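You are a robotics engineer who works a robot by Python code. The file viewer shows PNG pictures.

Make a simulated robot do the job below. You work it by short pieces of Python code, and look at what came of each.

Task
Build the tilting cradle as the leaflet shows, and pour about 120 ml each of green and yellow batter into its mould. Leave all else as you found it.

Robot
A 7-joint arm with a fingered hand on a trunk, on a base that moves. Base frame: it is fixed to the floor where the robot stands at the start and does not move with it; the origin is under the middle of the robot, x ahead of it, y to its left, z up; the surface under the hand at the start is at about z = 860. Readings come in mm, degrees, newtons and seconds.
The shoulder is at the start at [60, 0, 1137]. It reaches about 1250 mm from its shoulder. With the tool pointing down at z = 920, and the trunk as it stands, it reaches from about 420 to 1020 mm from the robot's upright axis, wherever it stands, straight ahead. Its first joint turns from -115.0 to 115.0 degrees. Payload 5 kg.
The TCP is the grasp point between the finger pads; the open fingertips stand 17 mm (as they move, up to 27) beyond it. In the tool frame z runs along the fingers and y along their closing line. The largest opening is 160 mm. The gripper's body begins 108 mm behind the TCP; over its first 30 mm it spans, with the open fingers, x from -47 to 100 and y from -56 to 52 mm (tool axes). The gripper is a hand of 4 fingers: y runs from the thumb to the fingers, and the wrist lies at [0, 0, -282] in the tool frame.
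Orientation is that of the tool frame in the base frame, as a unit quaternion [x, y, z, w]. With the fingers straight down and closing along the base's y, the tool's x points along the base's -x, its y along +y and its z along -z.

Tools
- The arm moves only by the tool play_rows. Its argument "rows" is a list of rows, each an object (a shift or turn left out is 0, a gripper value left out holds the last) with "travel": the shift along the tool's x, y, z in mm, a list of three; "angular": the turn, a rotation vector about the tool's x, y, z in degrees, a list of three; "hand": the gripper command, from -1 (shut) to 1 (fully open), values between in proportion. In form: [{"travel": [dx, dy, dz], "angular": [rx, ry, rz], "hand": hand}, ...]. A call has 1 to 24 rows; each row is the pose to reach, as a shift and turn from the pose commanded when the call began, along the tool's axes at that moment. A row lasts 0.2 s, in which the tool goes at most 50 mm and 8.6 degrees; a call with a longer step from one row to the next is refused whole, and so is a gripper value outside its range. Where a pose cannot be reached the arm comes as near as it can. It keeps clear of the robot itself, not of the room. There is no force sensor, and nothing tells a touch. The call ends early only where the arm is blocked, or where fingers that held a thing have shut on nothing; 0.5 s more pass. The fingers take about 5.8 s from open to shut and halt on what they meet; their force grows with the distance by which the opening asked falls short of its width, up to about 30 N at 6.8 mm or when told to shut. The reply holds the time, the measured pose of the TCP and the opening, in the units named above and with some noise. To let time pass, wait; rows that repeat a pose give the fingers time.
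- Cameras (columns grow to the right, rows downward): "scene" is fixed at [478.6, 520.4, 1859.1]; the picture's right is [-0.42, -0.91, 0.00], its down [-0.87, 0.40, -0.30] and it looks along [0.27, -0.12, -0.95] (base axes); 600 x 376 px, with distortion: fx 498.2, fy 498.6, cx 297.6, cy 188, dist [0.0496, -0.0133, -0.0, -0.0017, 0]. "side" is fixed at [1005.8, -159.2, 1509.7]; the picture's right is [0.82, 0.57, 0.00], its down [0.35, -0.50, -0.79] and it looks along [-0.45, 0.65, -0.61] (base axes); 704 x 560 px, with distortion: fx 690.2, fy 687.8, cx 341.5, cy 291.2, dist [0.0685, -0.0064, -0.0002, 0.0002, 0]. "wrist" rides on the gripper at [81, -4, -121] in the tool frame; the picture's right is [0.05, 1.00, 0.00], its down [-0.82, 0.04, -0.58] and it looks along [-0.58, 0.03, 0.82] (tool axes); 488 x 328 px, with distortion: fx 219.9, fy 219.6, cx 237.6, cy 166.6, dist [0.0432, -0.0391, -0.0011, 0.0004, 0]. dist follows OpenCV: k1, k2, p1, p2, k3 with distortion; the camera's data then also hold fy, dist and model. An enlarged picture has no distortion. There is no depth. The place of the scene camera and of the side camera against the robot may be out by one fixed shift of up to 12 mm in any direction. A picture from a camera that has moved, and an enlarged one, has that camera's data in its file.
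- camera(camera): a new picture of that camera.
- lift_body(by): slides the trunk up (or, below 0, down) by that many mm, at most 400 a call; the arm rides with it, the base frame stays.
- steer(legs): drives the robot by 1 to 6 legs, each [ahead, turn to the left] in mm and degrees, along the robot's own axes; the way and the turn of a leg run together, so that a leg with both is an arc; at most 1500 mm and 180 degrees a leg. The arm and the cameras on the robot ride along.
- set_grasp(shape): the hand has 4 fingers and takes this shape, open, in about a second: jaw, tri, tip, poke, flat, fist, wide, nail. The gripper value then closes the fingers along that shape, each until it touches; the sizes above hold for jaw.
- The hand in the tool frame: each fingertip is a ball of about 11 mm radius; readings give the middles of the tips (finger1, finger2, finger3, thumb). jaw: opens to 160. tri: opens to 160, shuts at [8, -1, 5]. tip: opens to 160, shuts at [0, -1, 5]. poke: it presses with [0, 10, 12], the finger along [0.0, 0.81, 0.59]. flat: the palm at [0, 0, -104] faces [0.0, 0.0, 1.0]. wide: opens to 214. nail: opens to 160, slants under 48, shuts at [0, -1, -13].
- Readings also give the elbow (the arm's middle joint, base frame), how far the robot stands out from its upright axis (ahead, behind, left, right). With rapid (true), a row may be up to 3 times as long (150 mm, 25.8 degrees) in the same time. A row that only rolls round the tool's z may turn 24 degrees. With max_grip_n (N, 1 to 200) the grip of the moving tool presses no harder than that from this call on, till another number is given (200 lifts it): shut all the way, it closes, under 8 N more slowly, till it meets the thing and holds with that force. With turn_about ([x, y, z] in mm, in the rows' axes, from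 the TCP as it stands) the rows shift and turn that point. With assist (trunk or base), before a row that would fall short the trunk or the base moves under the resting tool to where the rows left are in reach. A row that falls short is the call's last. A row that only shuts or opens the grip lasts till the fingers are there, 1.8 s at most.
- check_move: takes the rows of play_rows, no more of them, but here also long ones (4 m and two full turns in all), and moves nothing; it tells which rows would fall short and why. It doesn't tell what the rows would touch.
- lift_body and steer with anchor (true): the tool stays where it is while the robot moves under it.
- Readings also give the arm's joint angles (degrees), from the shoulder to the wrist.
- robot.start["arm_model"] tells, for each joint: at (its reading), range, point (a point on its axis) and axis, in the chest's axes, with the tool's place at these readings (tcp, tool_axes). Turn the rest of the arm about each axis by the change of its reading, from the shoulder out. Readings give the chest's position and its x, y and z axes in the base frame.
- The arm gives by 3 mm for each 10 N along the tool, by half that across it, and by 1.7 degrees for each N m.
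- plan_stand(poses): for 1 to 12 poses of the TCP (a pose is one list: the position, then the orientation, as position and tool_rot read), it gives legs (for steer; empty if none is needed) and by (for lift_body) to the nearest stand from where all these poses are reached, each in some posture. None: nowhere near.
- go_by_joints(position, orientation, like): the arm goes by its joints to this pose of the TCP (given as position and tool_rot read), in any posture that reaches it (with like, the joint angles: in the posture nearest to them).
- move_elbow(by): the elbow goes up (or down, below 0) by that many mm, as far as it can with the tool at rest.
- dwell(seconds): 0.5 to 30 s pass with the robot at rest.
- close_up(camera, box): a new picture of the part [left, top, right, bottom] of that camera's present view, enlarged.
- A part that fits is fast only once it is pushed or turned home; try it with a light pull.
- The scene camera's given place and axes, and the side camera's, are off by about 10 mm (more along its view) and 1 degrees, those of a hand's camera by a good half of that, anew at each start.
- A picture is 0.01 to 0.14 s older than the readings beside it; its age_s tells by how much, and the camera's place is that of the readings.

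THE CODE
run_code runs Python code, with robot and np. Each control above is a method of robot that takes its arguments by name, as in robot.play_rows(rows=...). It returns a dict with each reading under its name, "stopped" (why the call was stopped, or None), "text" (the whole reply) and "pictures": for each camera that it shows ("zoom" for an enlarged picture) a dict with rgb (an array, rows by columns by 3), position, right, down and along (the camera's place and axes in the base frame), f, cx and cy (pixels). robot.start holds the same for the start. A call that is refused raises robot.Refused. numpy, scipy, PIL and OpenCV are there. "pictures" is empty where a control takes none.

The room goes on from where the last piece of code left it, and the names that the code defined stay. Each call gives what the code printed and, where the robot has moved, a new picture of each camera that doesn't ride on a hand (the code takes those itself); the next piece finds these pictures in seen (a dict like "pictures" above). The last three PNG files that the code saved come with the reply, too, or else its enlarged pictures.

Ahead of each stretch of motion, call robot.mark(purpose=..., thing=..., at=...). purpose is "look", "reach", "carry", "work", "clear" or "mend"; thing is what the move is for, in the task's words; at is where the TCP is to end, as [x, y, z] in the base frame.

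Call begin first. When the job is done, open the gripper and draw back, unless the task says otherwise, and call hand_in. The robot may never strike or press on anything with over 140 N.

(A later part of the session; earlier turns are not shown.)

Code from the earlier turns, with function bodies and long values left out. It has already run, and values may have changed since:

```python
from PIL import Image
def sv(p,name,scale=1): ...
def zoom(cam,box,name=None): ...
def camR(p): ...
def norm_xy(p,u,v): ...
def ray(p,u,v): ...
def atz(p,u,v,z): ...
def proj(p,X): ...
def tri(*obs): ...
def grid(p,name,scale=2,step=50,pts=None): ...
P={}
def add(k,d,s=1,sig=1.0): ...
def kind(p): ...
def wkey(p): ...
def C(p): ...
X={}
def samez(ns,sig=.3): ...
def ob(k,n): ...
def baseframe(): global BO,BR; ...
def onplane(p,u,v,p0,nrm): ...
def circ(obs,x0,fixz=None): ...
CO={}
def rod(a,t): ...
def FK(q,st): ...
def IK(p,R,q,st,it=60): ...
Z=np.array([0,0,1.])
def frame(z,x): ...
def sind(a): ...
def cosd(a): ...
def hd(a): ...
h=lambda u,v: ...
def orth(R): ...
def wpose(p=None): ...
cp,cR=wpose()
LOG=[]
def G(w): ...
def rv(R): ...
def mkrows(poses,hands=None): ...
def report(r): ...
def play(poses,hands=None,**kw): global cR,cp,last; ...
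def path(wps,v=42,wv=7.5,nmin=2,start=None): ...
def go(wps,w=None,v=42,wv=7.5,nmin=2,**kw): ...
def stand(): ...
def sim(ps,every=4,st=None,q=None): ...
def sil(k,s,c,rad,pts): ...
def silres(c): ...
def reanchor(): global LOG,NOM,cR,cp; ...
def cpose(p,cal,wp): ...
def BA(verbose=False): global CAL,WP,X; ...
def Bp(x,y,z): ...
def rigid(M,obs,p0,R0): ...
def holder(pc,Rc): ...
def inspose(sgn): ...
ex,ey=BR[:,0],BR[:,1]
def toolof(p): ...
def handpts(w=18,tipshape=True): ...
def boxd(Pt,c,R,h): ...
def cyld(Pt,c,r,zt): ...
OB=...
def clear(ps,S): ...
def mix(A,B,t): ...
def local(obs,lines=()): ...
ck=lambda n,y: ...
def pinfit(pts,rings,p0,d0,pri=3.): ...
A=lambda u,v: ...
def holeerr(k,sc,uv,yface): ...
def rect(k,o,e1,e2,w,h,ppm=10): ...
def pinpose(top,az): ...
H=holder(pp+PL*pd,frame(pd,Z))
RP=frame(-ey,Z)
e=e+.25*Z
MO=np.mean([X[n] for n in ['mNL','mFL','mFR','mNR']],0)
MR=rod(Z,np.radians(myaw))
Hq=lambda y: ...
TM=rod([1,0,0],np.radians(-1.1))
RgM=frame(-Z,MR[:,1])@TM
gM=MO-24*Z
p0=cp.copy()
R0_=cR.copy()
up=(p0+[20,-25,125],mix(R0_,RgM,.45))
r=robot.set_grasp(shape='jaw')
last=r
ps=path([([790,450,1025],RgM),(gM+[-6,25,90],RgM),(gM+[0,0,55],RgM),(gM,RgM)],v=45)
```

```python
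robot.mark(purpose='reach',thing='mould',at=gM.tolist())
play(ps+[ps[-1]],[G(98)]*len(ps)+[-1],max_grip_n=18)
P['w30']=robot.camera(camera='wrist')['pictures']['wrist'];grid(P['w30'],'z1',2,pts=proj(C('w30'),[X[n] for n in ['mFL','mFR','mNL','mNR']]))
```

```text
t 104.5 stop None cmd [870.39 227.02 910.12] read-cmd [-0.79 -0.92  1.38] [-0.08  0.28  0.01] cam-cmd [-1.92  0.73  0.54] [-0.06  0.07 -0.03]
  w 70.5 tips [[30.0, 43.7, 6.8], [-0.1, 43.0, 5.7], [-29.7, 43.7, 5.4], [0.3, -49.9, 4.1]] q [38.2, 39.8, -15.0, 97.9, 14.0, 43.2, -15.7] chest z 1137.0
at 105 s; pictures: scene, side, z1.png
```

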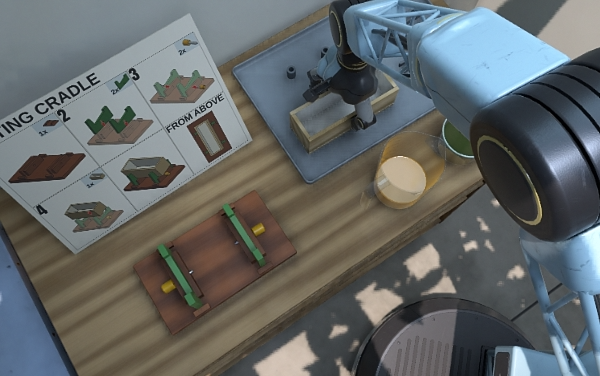

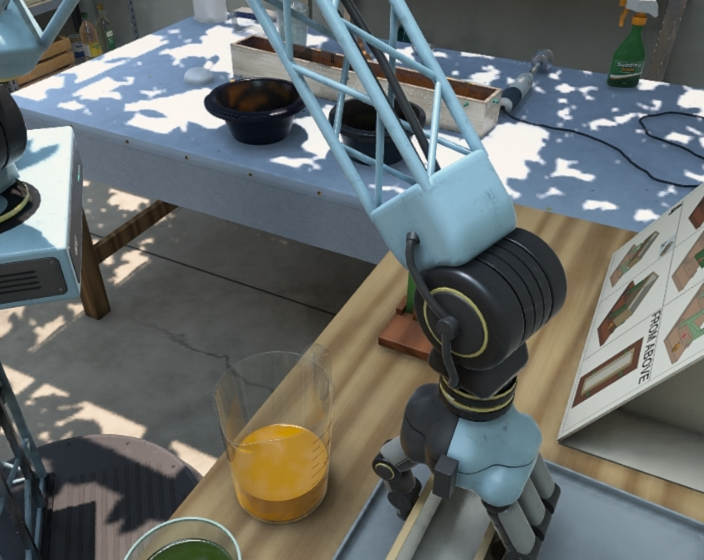

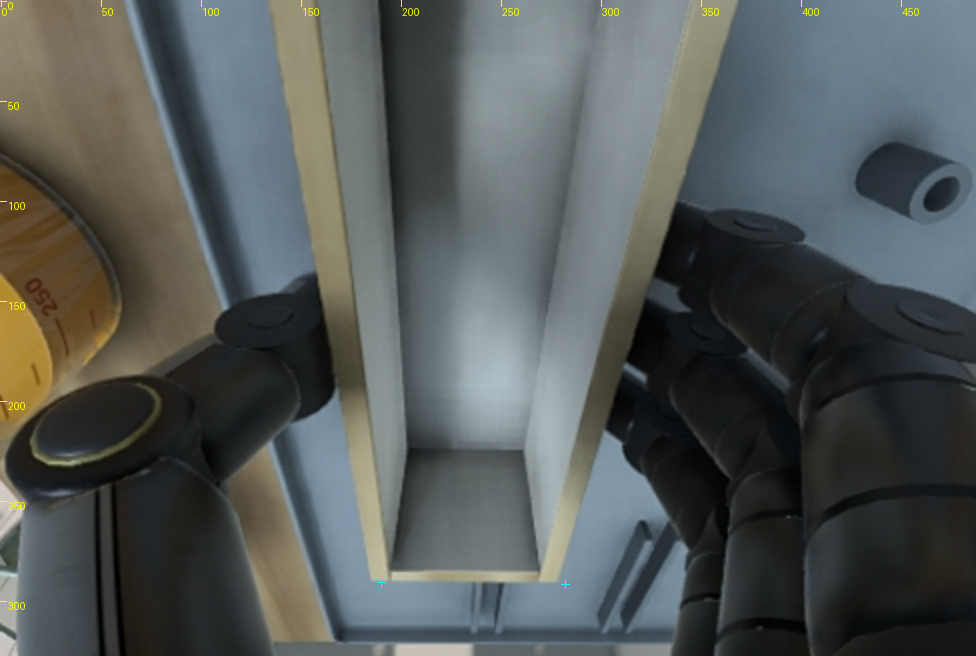

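```python
tp,tR=toolof('w30');Hm=holder(MO+tR[:,1]*-2.6+(tp-cp)*[1,1,0],MR)
RS=BR@rod([0,1,0],np.radians(-9.9))
seat=lambda gap,hh:Bp(-37.2,0,35.4)+RS@[37.6+gap,0,68.4+hh]
mo=OB.pop('mould')
ps=path([(gM+[0,0,35],RgM),([830,350,1020],mix(RgM,Hm(seat(0,0),RS)[1],.3)),Hm(seat(2,62)+[12,-35,0],RS),Hm(seat(2.5,50),RS)],v=42)
Sm=np.array([np.r_[(MR@[x,y,z]+MO-cp)@cR,1] for x in(-38,38) for y in(-110,-70,-30,0,30,70,110) for z in(-68,0)])
clear(ps[2:],np.r_[handpts(75,False),Sm])
robot.mark(purpose='carry',thing='mould',at=Hm(seat(0,0),RS)[0].tolist())
play(ps)
MM={a+b+c_:(sx*37.6,sy*109.8,zz) for a,sx in(('N',-1),('F',1)) for b,sy in(('R',-1),('L',1)) for c_,zz in(('',0),('b',-68.4))}
MM.update({'i'+a+b+c_:(sx*29.7,sy*101.7,zz) for a,sx in(('N',-1),('F',1)) for b,sy in(('R',-1),('L',1)) for c_,zz in(('',0),('b',-60.3))})
W=np.array(list(MM.values()))@RS.T+seat(2.5,50)
P['sd31']=zoom('side',[385,165,565,335]);grid(P['sd31'],'z1',2,pts=proj(C('sd31'),W))
P['w31']=robot.camera(camera='wrist')['pictures']['wrist'];grid(P['w31'],'z2',2,pts=proj(C('w31'),W))
P['sc31']=zoom('scene',[125,185,305,335]);grid(P['sc31'],'z3',2,pts=proj(C('sc31'),W))
```

```text
jug (58, 0, [0.0, -65.0, -39.0])
   leaf (59, 1, [110.0, 37.0, 45.0])
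   ch1 (5, 11, [-70.0, -39.0, 43.0])
   ch2 (5, 11, [70.0, -39.0, 43.0])
t 107.9 stop None cmd [ 688.64  592.86 1013.93] read-cmd [-1.24 -0.26 -2.23] [ 0.23  0.28 -0.05] cam-cmd [ 0.34 -0.05 -1.38] [0.31 0.31 0.13]
  w 70.2 tips [[30.0, 43.7, 6.8], [-0.1, 43.0, 5.7], [-30.6, 44.0, 7.2], [0.3, -49.9, 4.1]] q [-2.0, 24.2, -16.8, 110.6, 2.8, 36.7, 28.1] chest z 1137.0
at 108 s; pictures: scene, side, z1.png, z2.png, z3.png
```

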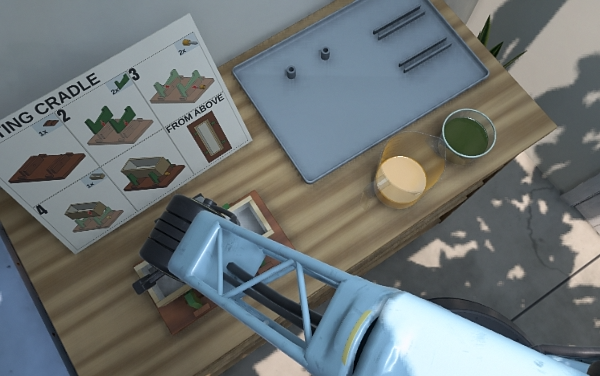

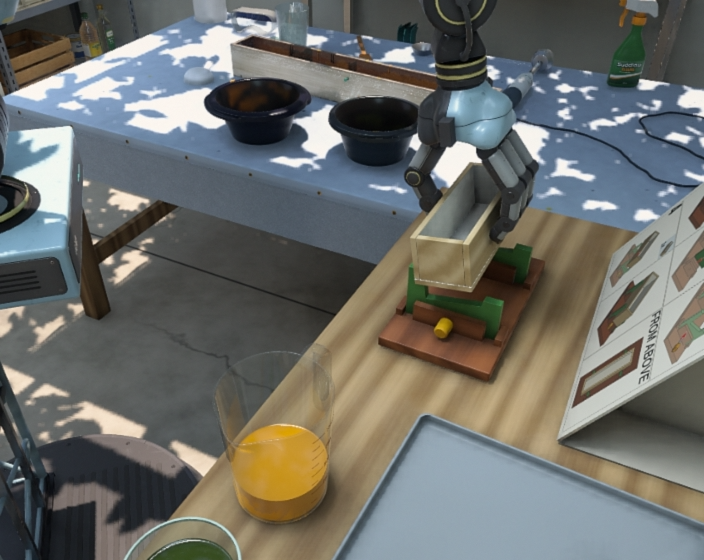

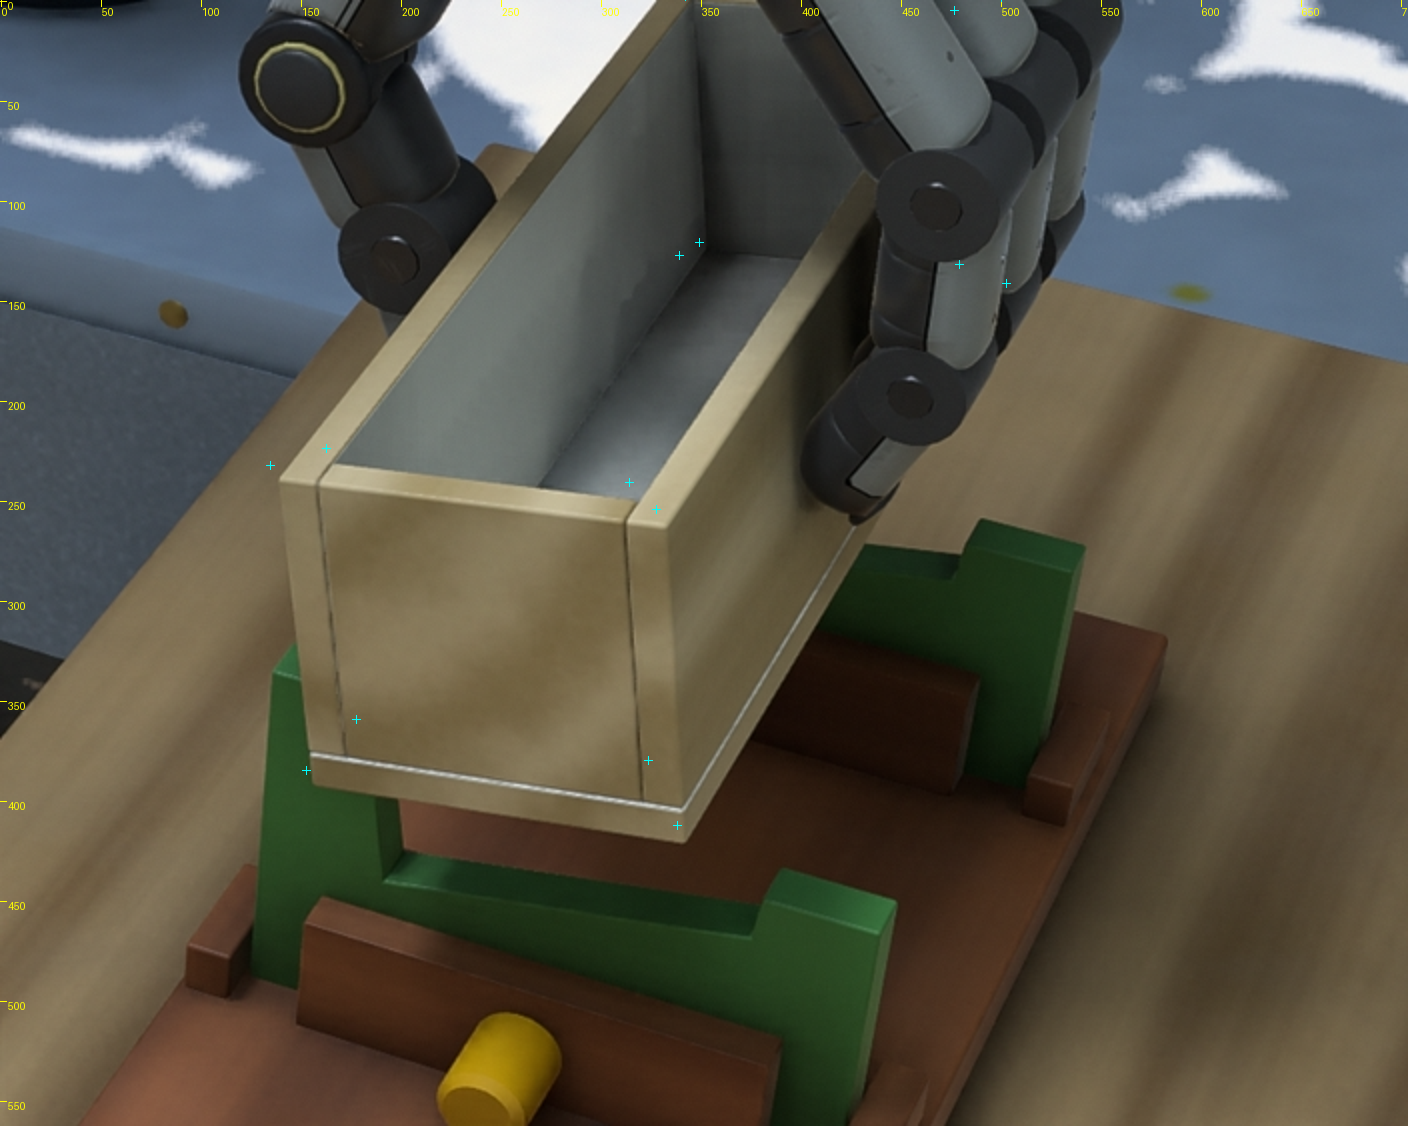

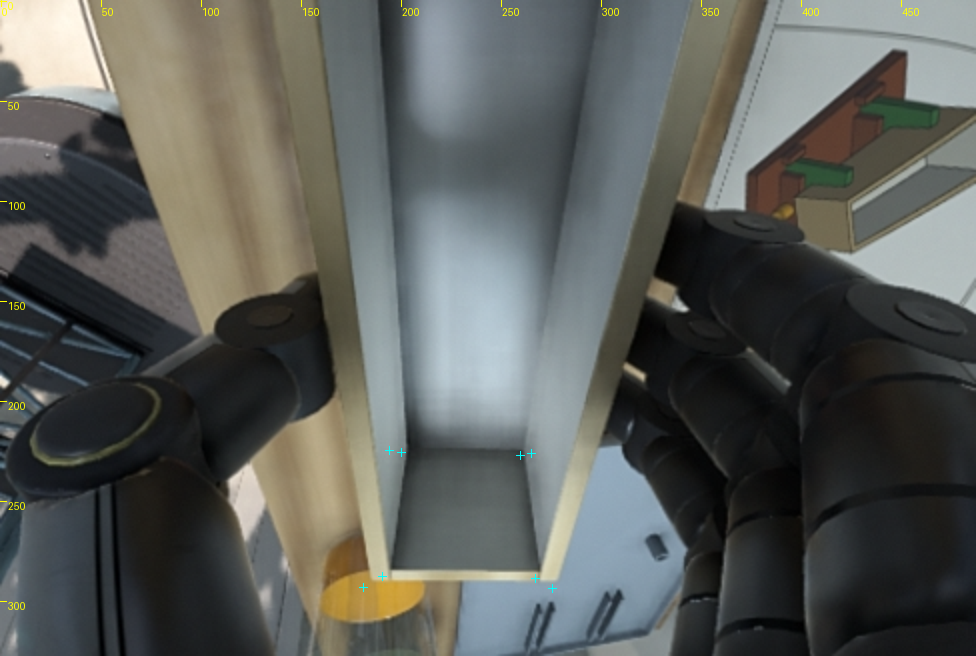

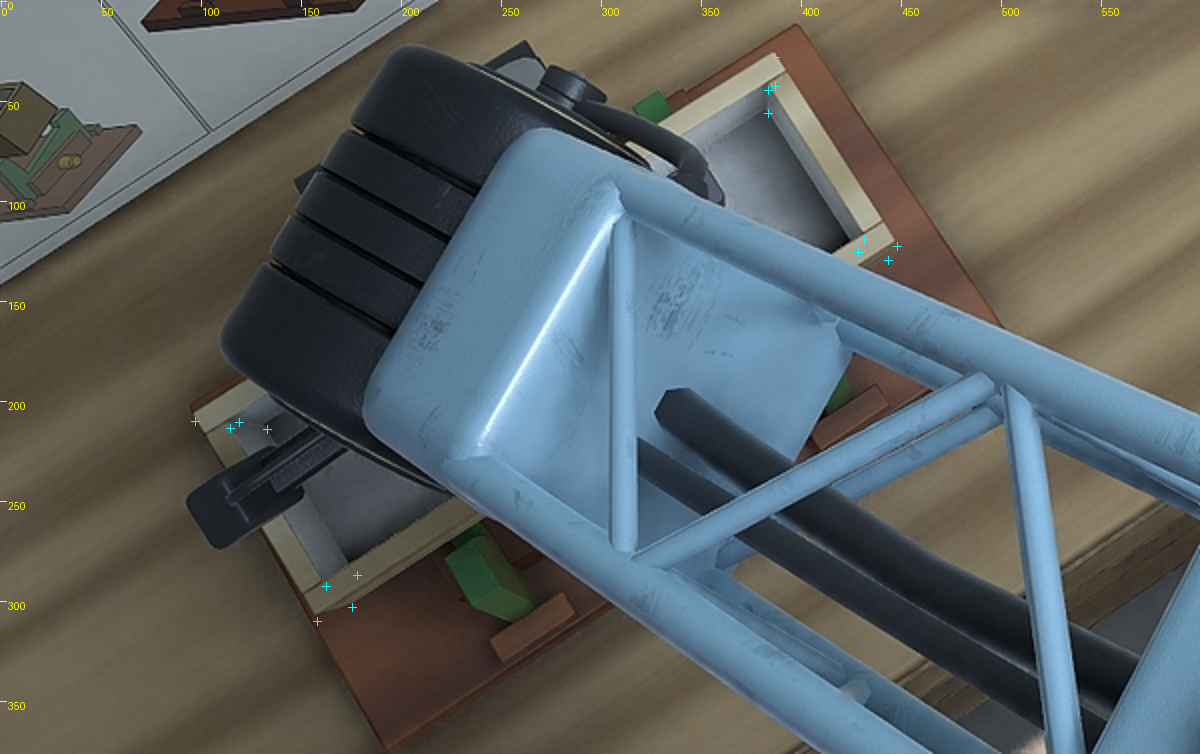

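```python
pm,Rm=rigid(MM,[('sd31',2,{'NR':(279,481),'FR':(667,526),'NRb':(314,786),'FRb':(686,843),'iNR':(332,464),'iFR':(638,499),'iNLb':(705,251)}),('sc31',2,{'FR':(775,52),'NR':(895,240),'NL':(315,615),'FL':(194,414)})],seat(2.5,50),RS)
print((pm-seat(0,0))@RS,rv(Rm@RS.T)@RS)
assert np.linalg.norm(pm-seat(2.5,50))<7
Hm=holder(pm,Rm)
play([Hm(seat(g,hh),RS) for g,hh in [(2.6,41),(2.2,31),(2,21),(1.6,12),(1.2,6),(.7,2),(.4,-.8)]]);LOG.pop()
W=np.array(list(MM.values()))@RS.T+seat(0,0)
P['sd32']=zoom('side',[385,180,565,350]);grid(P['sd32'],'z1',2,pts=proj(C('sd32'),W))
```

```text
res mm [ 0.07  0.02 -0.24  0.19  0.06 -0.28 -0.17 -0.4   0.6   0.04  0.14  0.1   0.27 -0.08 -0.22  0.32  0.1   0.23  0.53 -0.33  0.29  0.08]
[ 4.44 -0.76 47.61] [ 0.29  0.2  -0.04]
t 109.7 stop None cmd [692.93 594.09 965.57] read-cmd [-0.63 -0.29  1.23] [ 0.28  0.1  -0.07] cam-cmd [-0.89  0.95 -0.25] [0.37 0.09 0.07]
  w 70.2 tips [[30.0, 43.7, 6.8], [-0.1, 43.0, 5.7], [-30.6, 44.0, 7.2], [0.3, -49.9, 4.1]] q [-1.4, 28.1, -16.1, 111.7, 3.5, 31.6, 27.9] chest z 1137.1
at 110 s; pictures: scene, side, z1.png
```

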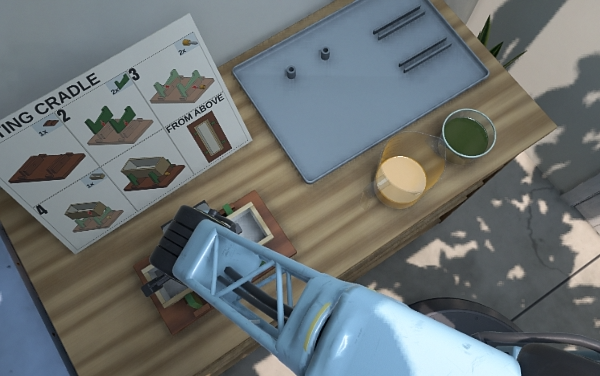

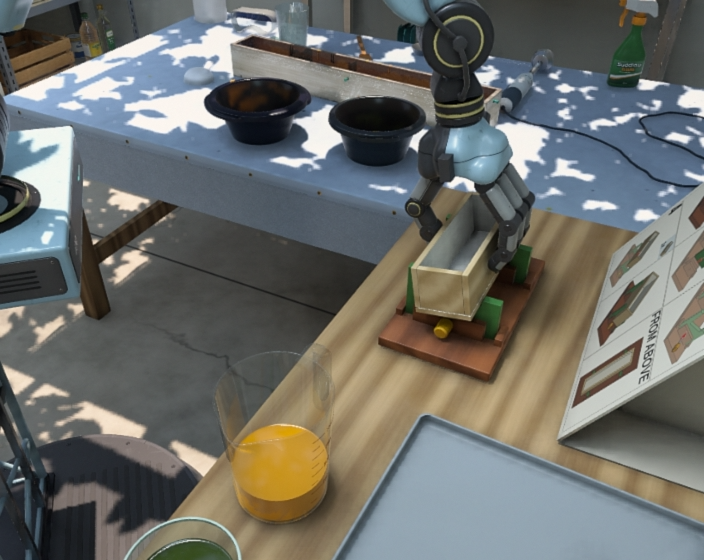

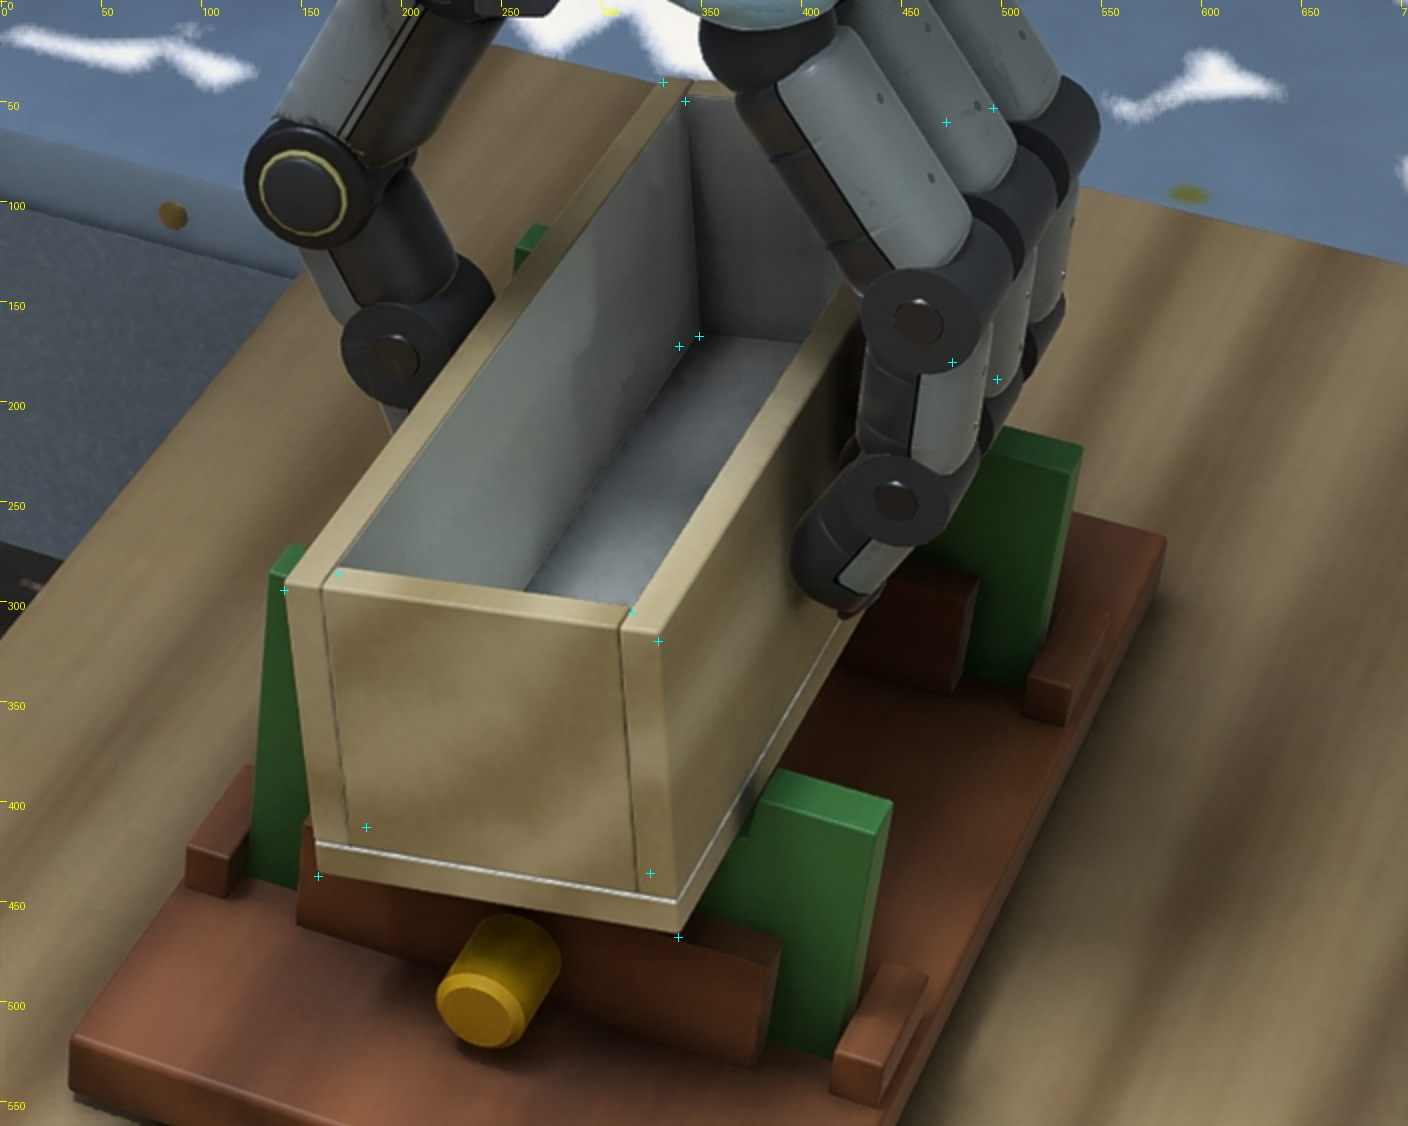

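```python
CO['g_rim'].append(('sc_ves',2,[(835,27),(668,165),(1033,210),(868,362)]))
CO['g_rin']=[('sc_ves',2,[(835,36),(677,165),(1023,210),(868,351)]),('w_gl',2,[(176,285),(340,138),(666,430),(510,574)]),('sd_gl',1,[(385,280),(604,480),(56,555)])]
CO['g_liq'].append(('sc_ves',2,[(825,86),(981,238),(700,127)]))
CO['g_bot'].append(('sc_ves',2,[(640,275),(800,412),(700,378)]))
CO['j_rim'].append(('sc_ves',2,[(465,176),(242,380),(500,598),(660,515),(300,240)]))
CO['j_liq'].append(('sc_ves',2,[(385,348),(217,495),(565,520),(400,675)]))
CO['j_bot'].append(('sc_ves',2,[(380,713),(200,545),(260,670)]))
CF={}
for k in CO: CF[k],s=circ(CO[k],[696,35,900,50] if k[0]=='g' else [675,195,900,50]);print(k,CF[k],s)
print('spout',tri((C('w_jug'),45,212),(C('sd_jug'),203,321),(C('sc_ves'),339,120)))
print('handle top',tri((C('w_jug'),415,178),(C('sd_jug'),455,50)),'bot',tri((C('w_jug'),364,103),(C('sd_jug'),450,222),(C('sc_ves'),62,349)))
c=C('sc_ves')
for uv in [(520,184),(570,198),(620,210),(655,222),(680,242),(691,270),(694,320),(696,380),(692,440)]:
    d=atz(c,*h(*uv),CF['j_rim'][2])-CF['j_rim'][:3];print(np.degrees(np.arctan2(d[1],d[0])).round(1),np.linalg.norm(d).round(1))
P['sc_gl']=zoom('scene',[418,105,518,170]);grid(P['sc_gl'],'z1',2)
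P['sd_gl2']=zoom('side',[120,500,250,560]);grid(P['sd_gl2'],'z2',1)
```

```text
g_rim [695.99  36.69 931.    53.17] 0.46
g_liq [695.36  36.91 905.28  47.05] 0.61
g_bot [694.97  37.49 865.04  42.99] 0.5
j_rim [ 675.11  195.34 1005.09   59.5 ] 0.63
j_liq [676.04 195.62 902.22  50.36] 0.82
j_bot [675.34 195.68 860.36  49.98] 0.33
g_rin [695.89  36.71 931.79  50.2 ] 0.12
spout (array([ 684.22,  124.79, 1003.77]), [2.3, 0.7, 2.2])
handle top (array([664.27, 289.3 , 988.84]), [0.4, 0.4]) bot (array([660.87, 289.31, 889.8 ]), [0.8, 1.6, 0.9])
-43.1 60.1
-56.0 61.6
-67.4 66.4
-74.9 70.4
-81.7 71.8
-88.2 69.5
-99.5 63.6
-115.1 59.9
-131.5 59.5
at 110 s; pictures: z1.png, z2.png
```

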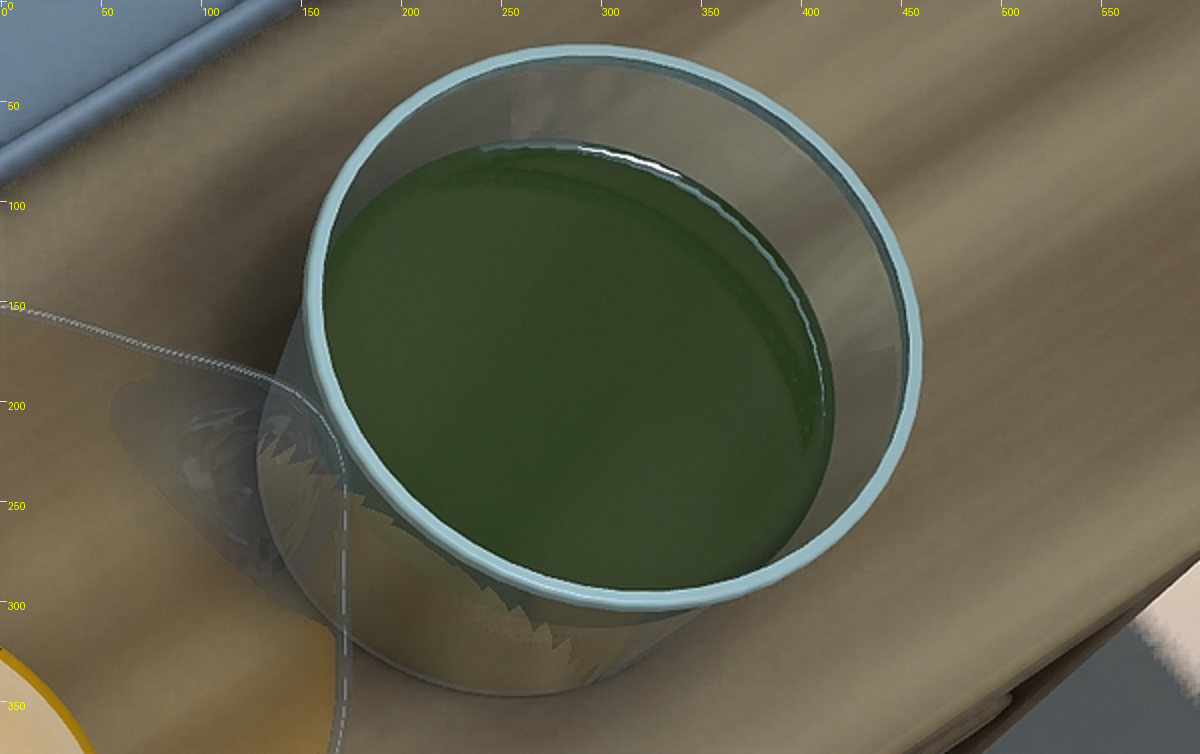

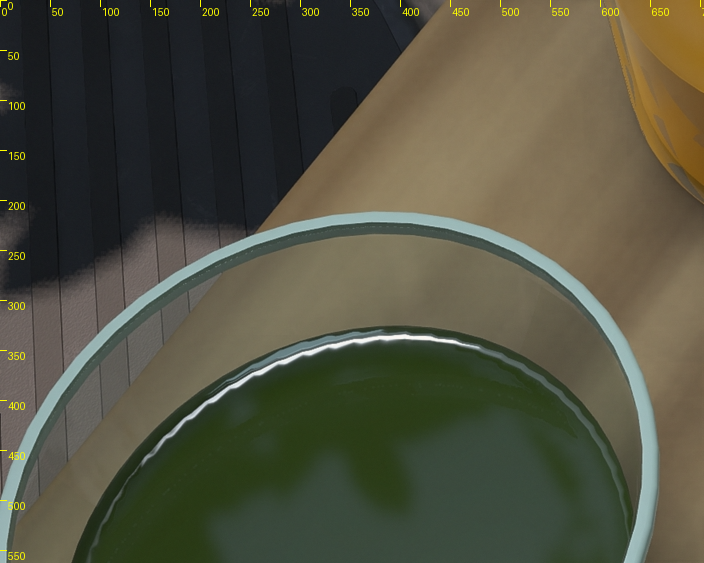

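```python
MP=seat(0,.6);OB['mould']=lambda Q:boxd(Q,MP-RS[:,2]*34.2,RS,[37.6,110,34.2])
GC=np.array([695.8,36.7,932.]);RgG=frame(-Z,hd(88))@rod([1,0,0],np.radians(-.9));gG=GC-14*Z+RgG[:,1]*1.8
p0=cp.copy();R0_=cR.copy()
ps=path([(p0+RS[:,2]*58,R0_),([730,400,1065],mix(R0_,RgG,.6)),([735,180,1068],RgG),(gG+[4,6,110],RgG),(gG+[0,0,55],RgG),(gG,RgG)],v=45)
clear(ps,handpts(120,False));print(len(ps),robot.check_move(rows=mkrows(ps[:24]))['text'])
```

```text
jug (18, 18, [88.0, -4.0, -128.0])
   handle (43, 8, [0.0, -73.0, 4.0])
   glass (2, 17, [0.0, -73.0, 4.0])
   table (36, 18, [0.0, -73.0, 4.0])
   ch1 (34, 0, [-30.0, 71.0, 6.0])
   ch2 (34, 0, [30.0, 71.0, 6.0])
   mould (18, 0, [0.0, -73.0, 4.0])
19 every row is in reach
fingertips at the last pose, as now bent (base frame): [[742.0, 65.0, 913.0], [741.0, 35.0, 913.0], [740.0, 5.0, 912.0], [647.0, 38.0, 913.0]]
at 110 s; pictures: scene, side
```

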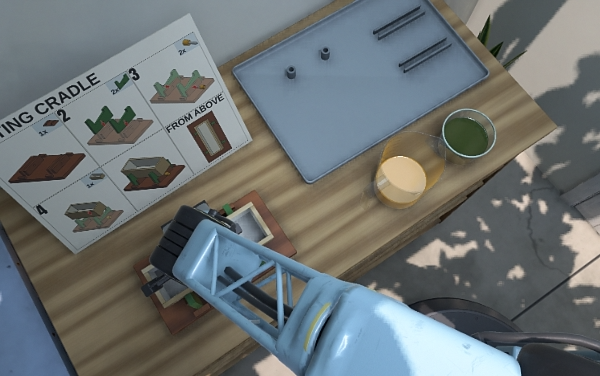

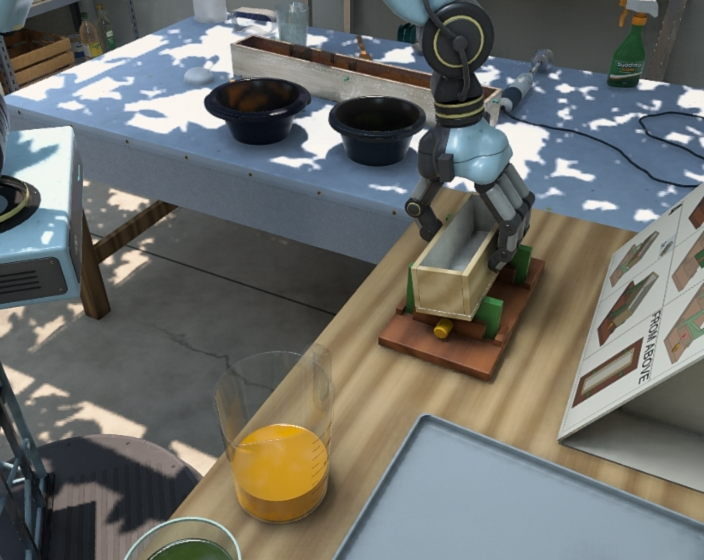

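```python
RgG=frame(-Z,hd(72))@rod([1,0,0],np.radians(-.9));gG=GC-15*Z+RgG[:,1]*1.5
ps=path([(p0+RS[:,2]*58,R0_),([730,400,1065],mix(R0_,RgG,.5)),([735,180,1068],RgG),(gG+[4,6,110],RgG),(gG+[0,0,55],RgG),(gG,RgG)],v=45)
clear(ps,handpts(132,False))
robot.mark(purpose='clear',thing='mould',at=(p0+RS[:,2]*58).tolist())
play([(cp,cR)],[G(92)]);LOG.pop()
assert last['gripper_width']>85
robot.mark(purpose='reach',thing='glass of green batter',at=gG.tolist())
play(ps,[G(132)]*len(ps))
ring=lambda c,r,R=np.eye(3),n=16:np.array([c+R@hd(a)*r for a in np.arange(n)*360/n])
P['w33']=robot.camera(camera='wrist')['pictures']['wrist'];grid(P['w33'],'z1',2,pts=proj(C('w33'),ring(GC,53)))
W=np.array(list(MM.values()))@RS.T+seat(0,0)
P['sc33']=zoom('scene',[125,185,305,335]);grid(P['sc33'],'z2',2)
P['sd33']=zoom('side',[385,180,565,350]);grid(P['sd33'],'z3',2)
```

```text
jug (22, 18, [88.0, -4.0, -128.0])
   handle (42, 9, [0.0, -79.0, 4.0])
   glass (9, 17, [0.0, -79.0, 4.0])
   table (35, 18, [0.0, -79.0, 4.0])
   ch1 (35, 0, [-30.0, 77.0, 6.0])
   ch2 (35, 0, [30.0, 77.0, 6.0])
   mould (24, 0, [0.0, -79.0, 4.0])
t 111.0 stop None cmd [692.93 594.09 965.57] read-cmd [-0.63 -0.19  0.93] [ 0.28  0.1  -0.07] cam-cmd [-0.86  1.09 -0.49] [0.39 0.12 0.07]
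  w 92.3 tips [[29.9, 55.8, 6.2], [0.0, 55.9, 7.4], [-29.5, 55.7, 6.7], [-0.2, -59.6, 3.9]] q [-1.4, 28.1, -16.1, 111.7, 3.5, 31.6, 27.9] chest z 1137.0
t 115.3 stop None cmd [697.23  36.24 917.02] read-cmd [-1.23  1.16 -1.22] [-0.17  0.11  0.18] cam-cmd [-1.    1.89 -0.24] [-0.29  0.02  0.37]
  w 132.4 tips [[30.2, 76.6, 7.1], [0.1, 76.3, 7.1], [-29.5, 76.3, 7.3], [0.0, -78.6, 3.8]] q [47.3, 29.1, -25.4, 120.6, 21.8, 33.7, -19.7] chest z 1137.1
at 115 s; pictures: scene, side, z1.png, z2.png, z3.png
```

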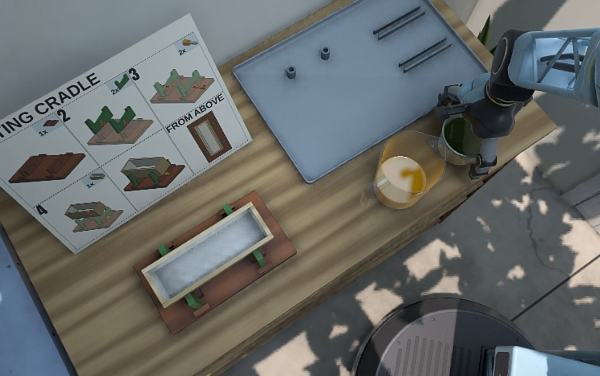

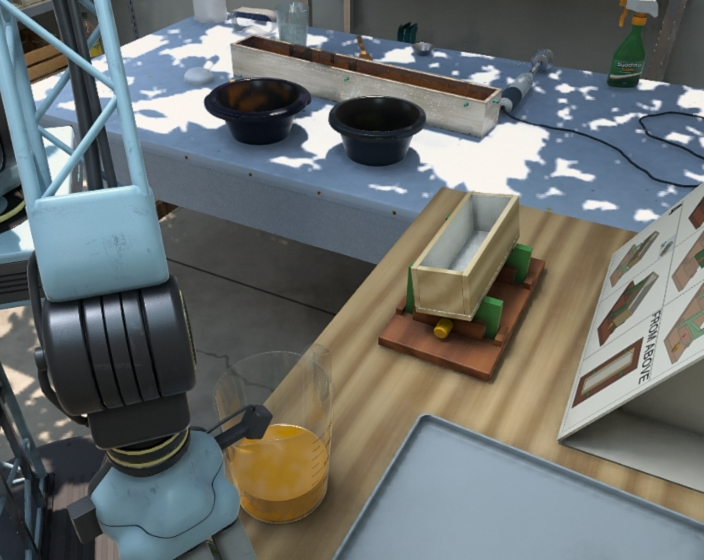

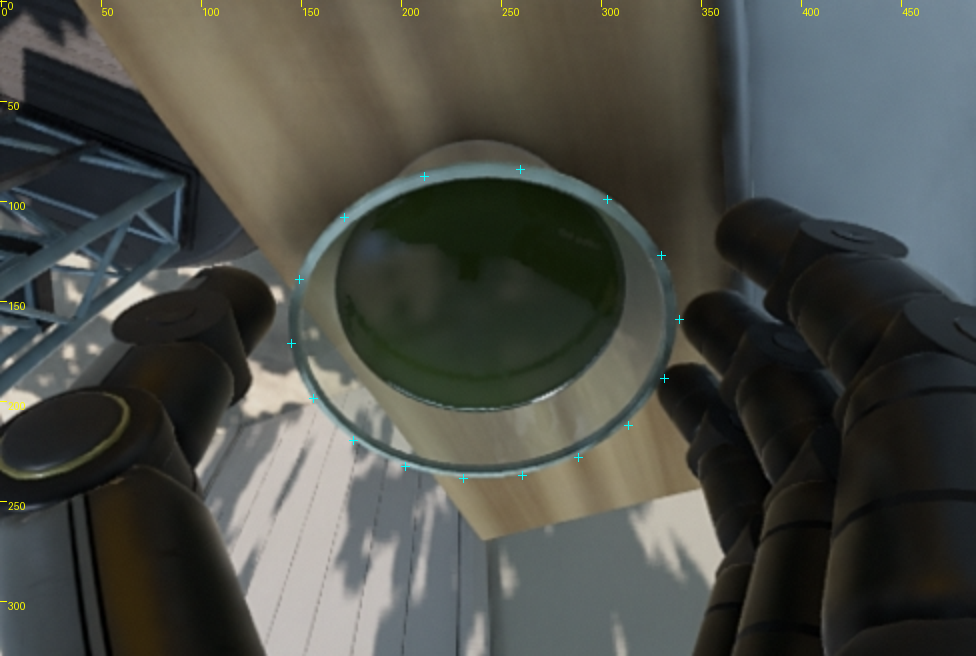

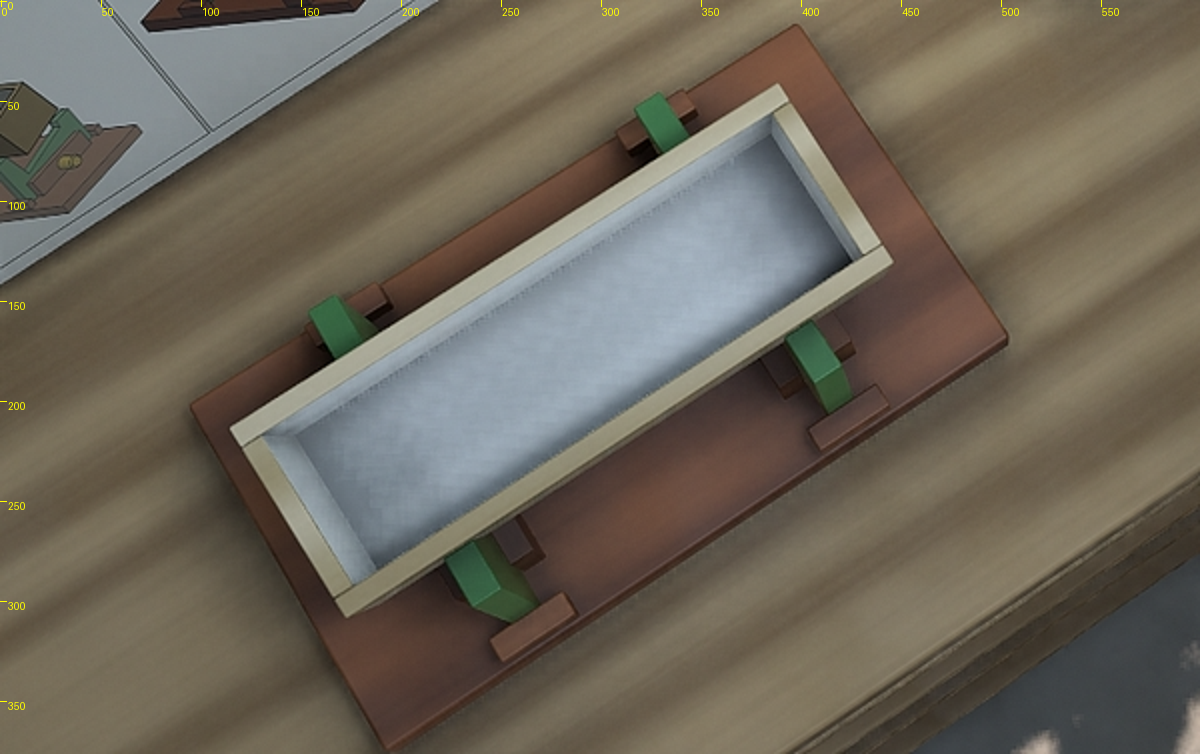

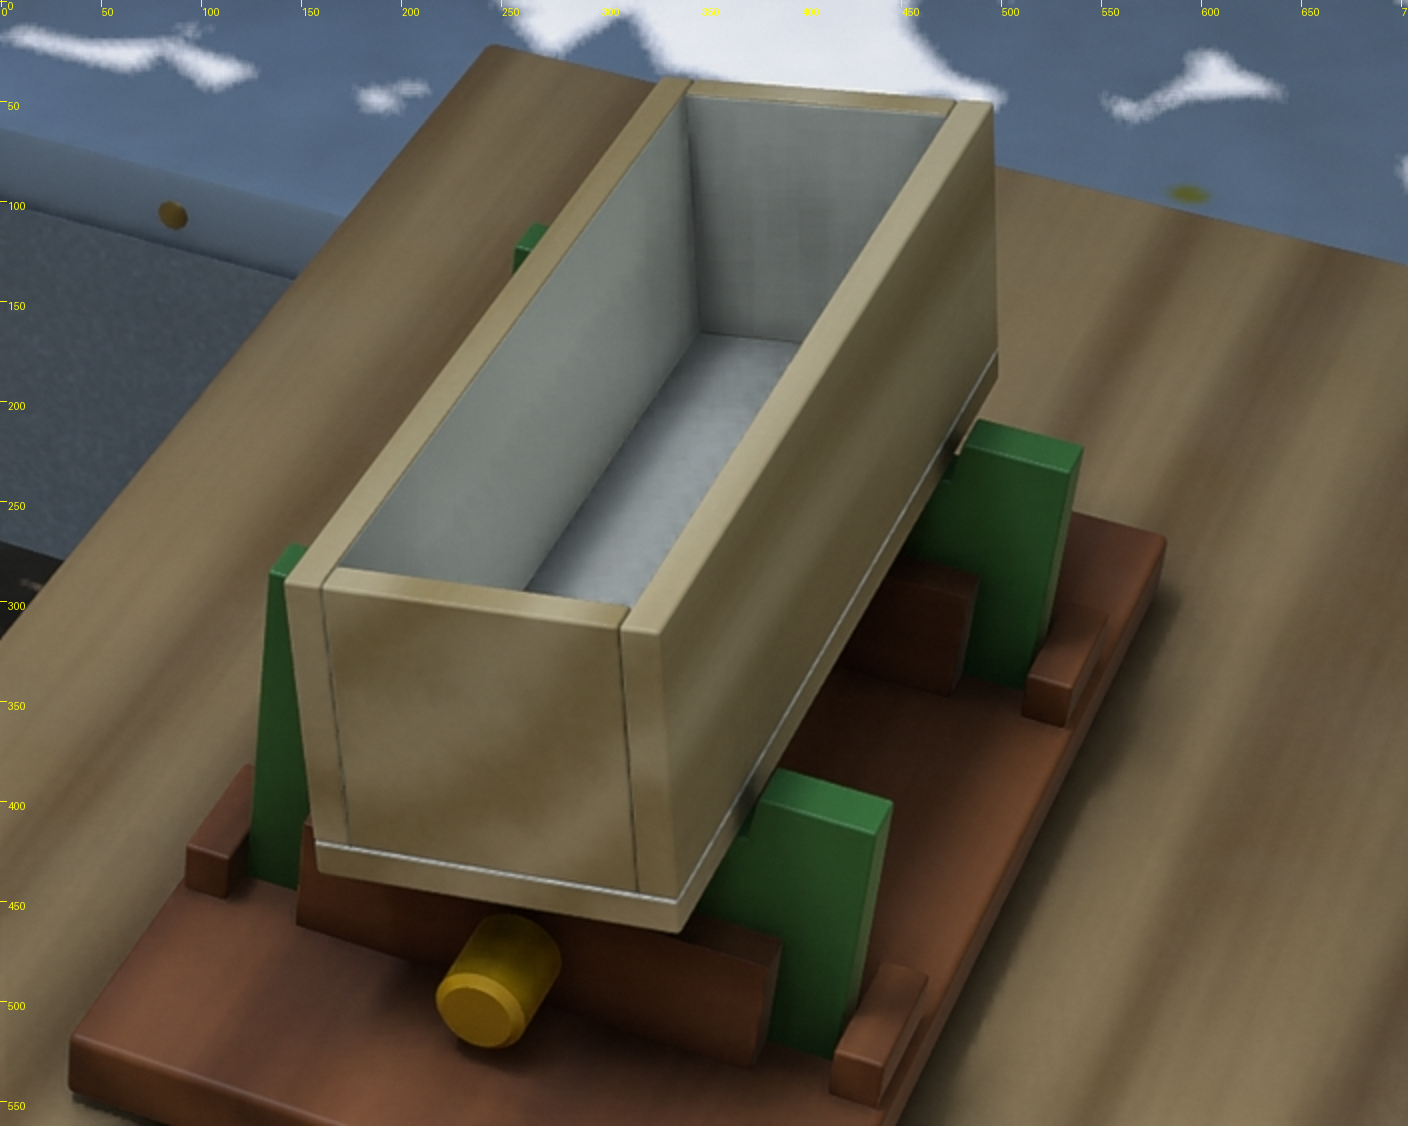

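```python
MP,RS=rigid(MM,[('sd33',2,{'NR':(284,582),'FR':(659,633),'NRb':(319,872),'FRb':(679,934),'iNR':(336,567),'iFR':(631,607),'iNLb':(699,331),'NL':(665,75),'FL':(993,102),'iNL':(686,95),'iFL':(946,116)}),('sc33',2,{'FR':(779,83),'NR':(894,261),'NL':(347,617),'FL':(229,429)})],seat(0,0),RS)
print((MP-Bp(0,0,0))@BR,rv(RS@BR.T)@BR)
P['sdE']=zoom('side',[420,185,538,279])
P['w33a']=zoom('wrist',[130,60,350,245]);grid(P['w33a'],'z2',3)
play([(cp,cR)],[-1],max_grip_n=18)
P['w34']=robot.camera(camera='wrist')['pictures']['wrist'];grid(P['w34'],'z1',2,pts=proj(C('w34'),ring(GC,53)))
P['sc34']=zoom('scene',[410,85,530,190]);grid(P['sc34'],'z3',2,pts=proj(C('sc34'),ring(GC,53)))
```

```text
res mm [ 0.07  0.32 -0.13  0.31 -0.03 -0.21 -0.12 -0.55  0.46 -0.02  0.24 -0.16  0.02 -0.22 -0.38  0.35  0.02 -0.02 -0.2   0.04  0.15 -0.05 -0.08  0.1  -0.05  0.3
 -0.23 -0.04  0.53 -0.42]
[-12.03  -0.02 110.75] [ 0.01 -9.96  0.02]
t 118.8 stop None cmd [697.23  36.24 917.02] read-cmd [-0.93  1.26 -1.02] [-0.26  0.04  0.18] cam-cmd [-0.08  1.01 -0.63] [-0.26 -0.09  0.23]
  w 82.2 tips [[29.9, 47.1, 6.1], [-0.2, 55.2, 6.7], [-30.4, 47.0, 7.4], [0.2, -55.4, 3.5]] q [47.3, 29.1, -25.4, 120.7, 21.8, 33.5, -19.7] chest z 1137.0
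at 119 s; pictures: scene, side, z2.png, z1.png, z3.png
```

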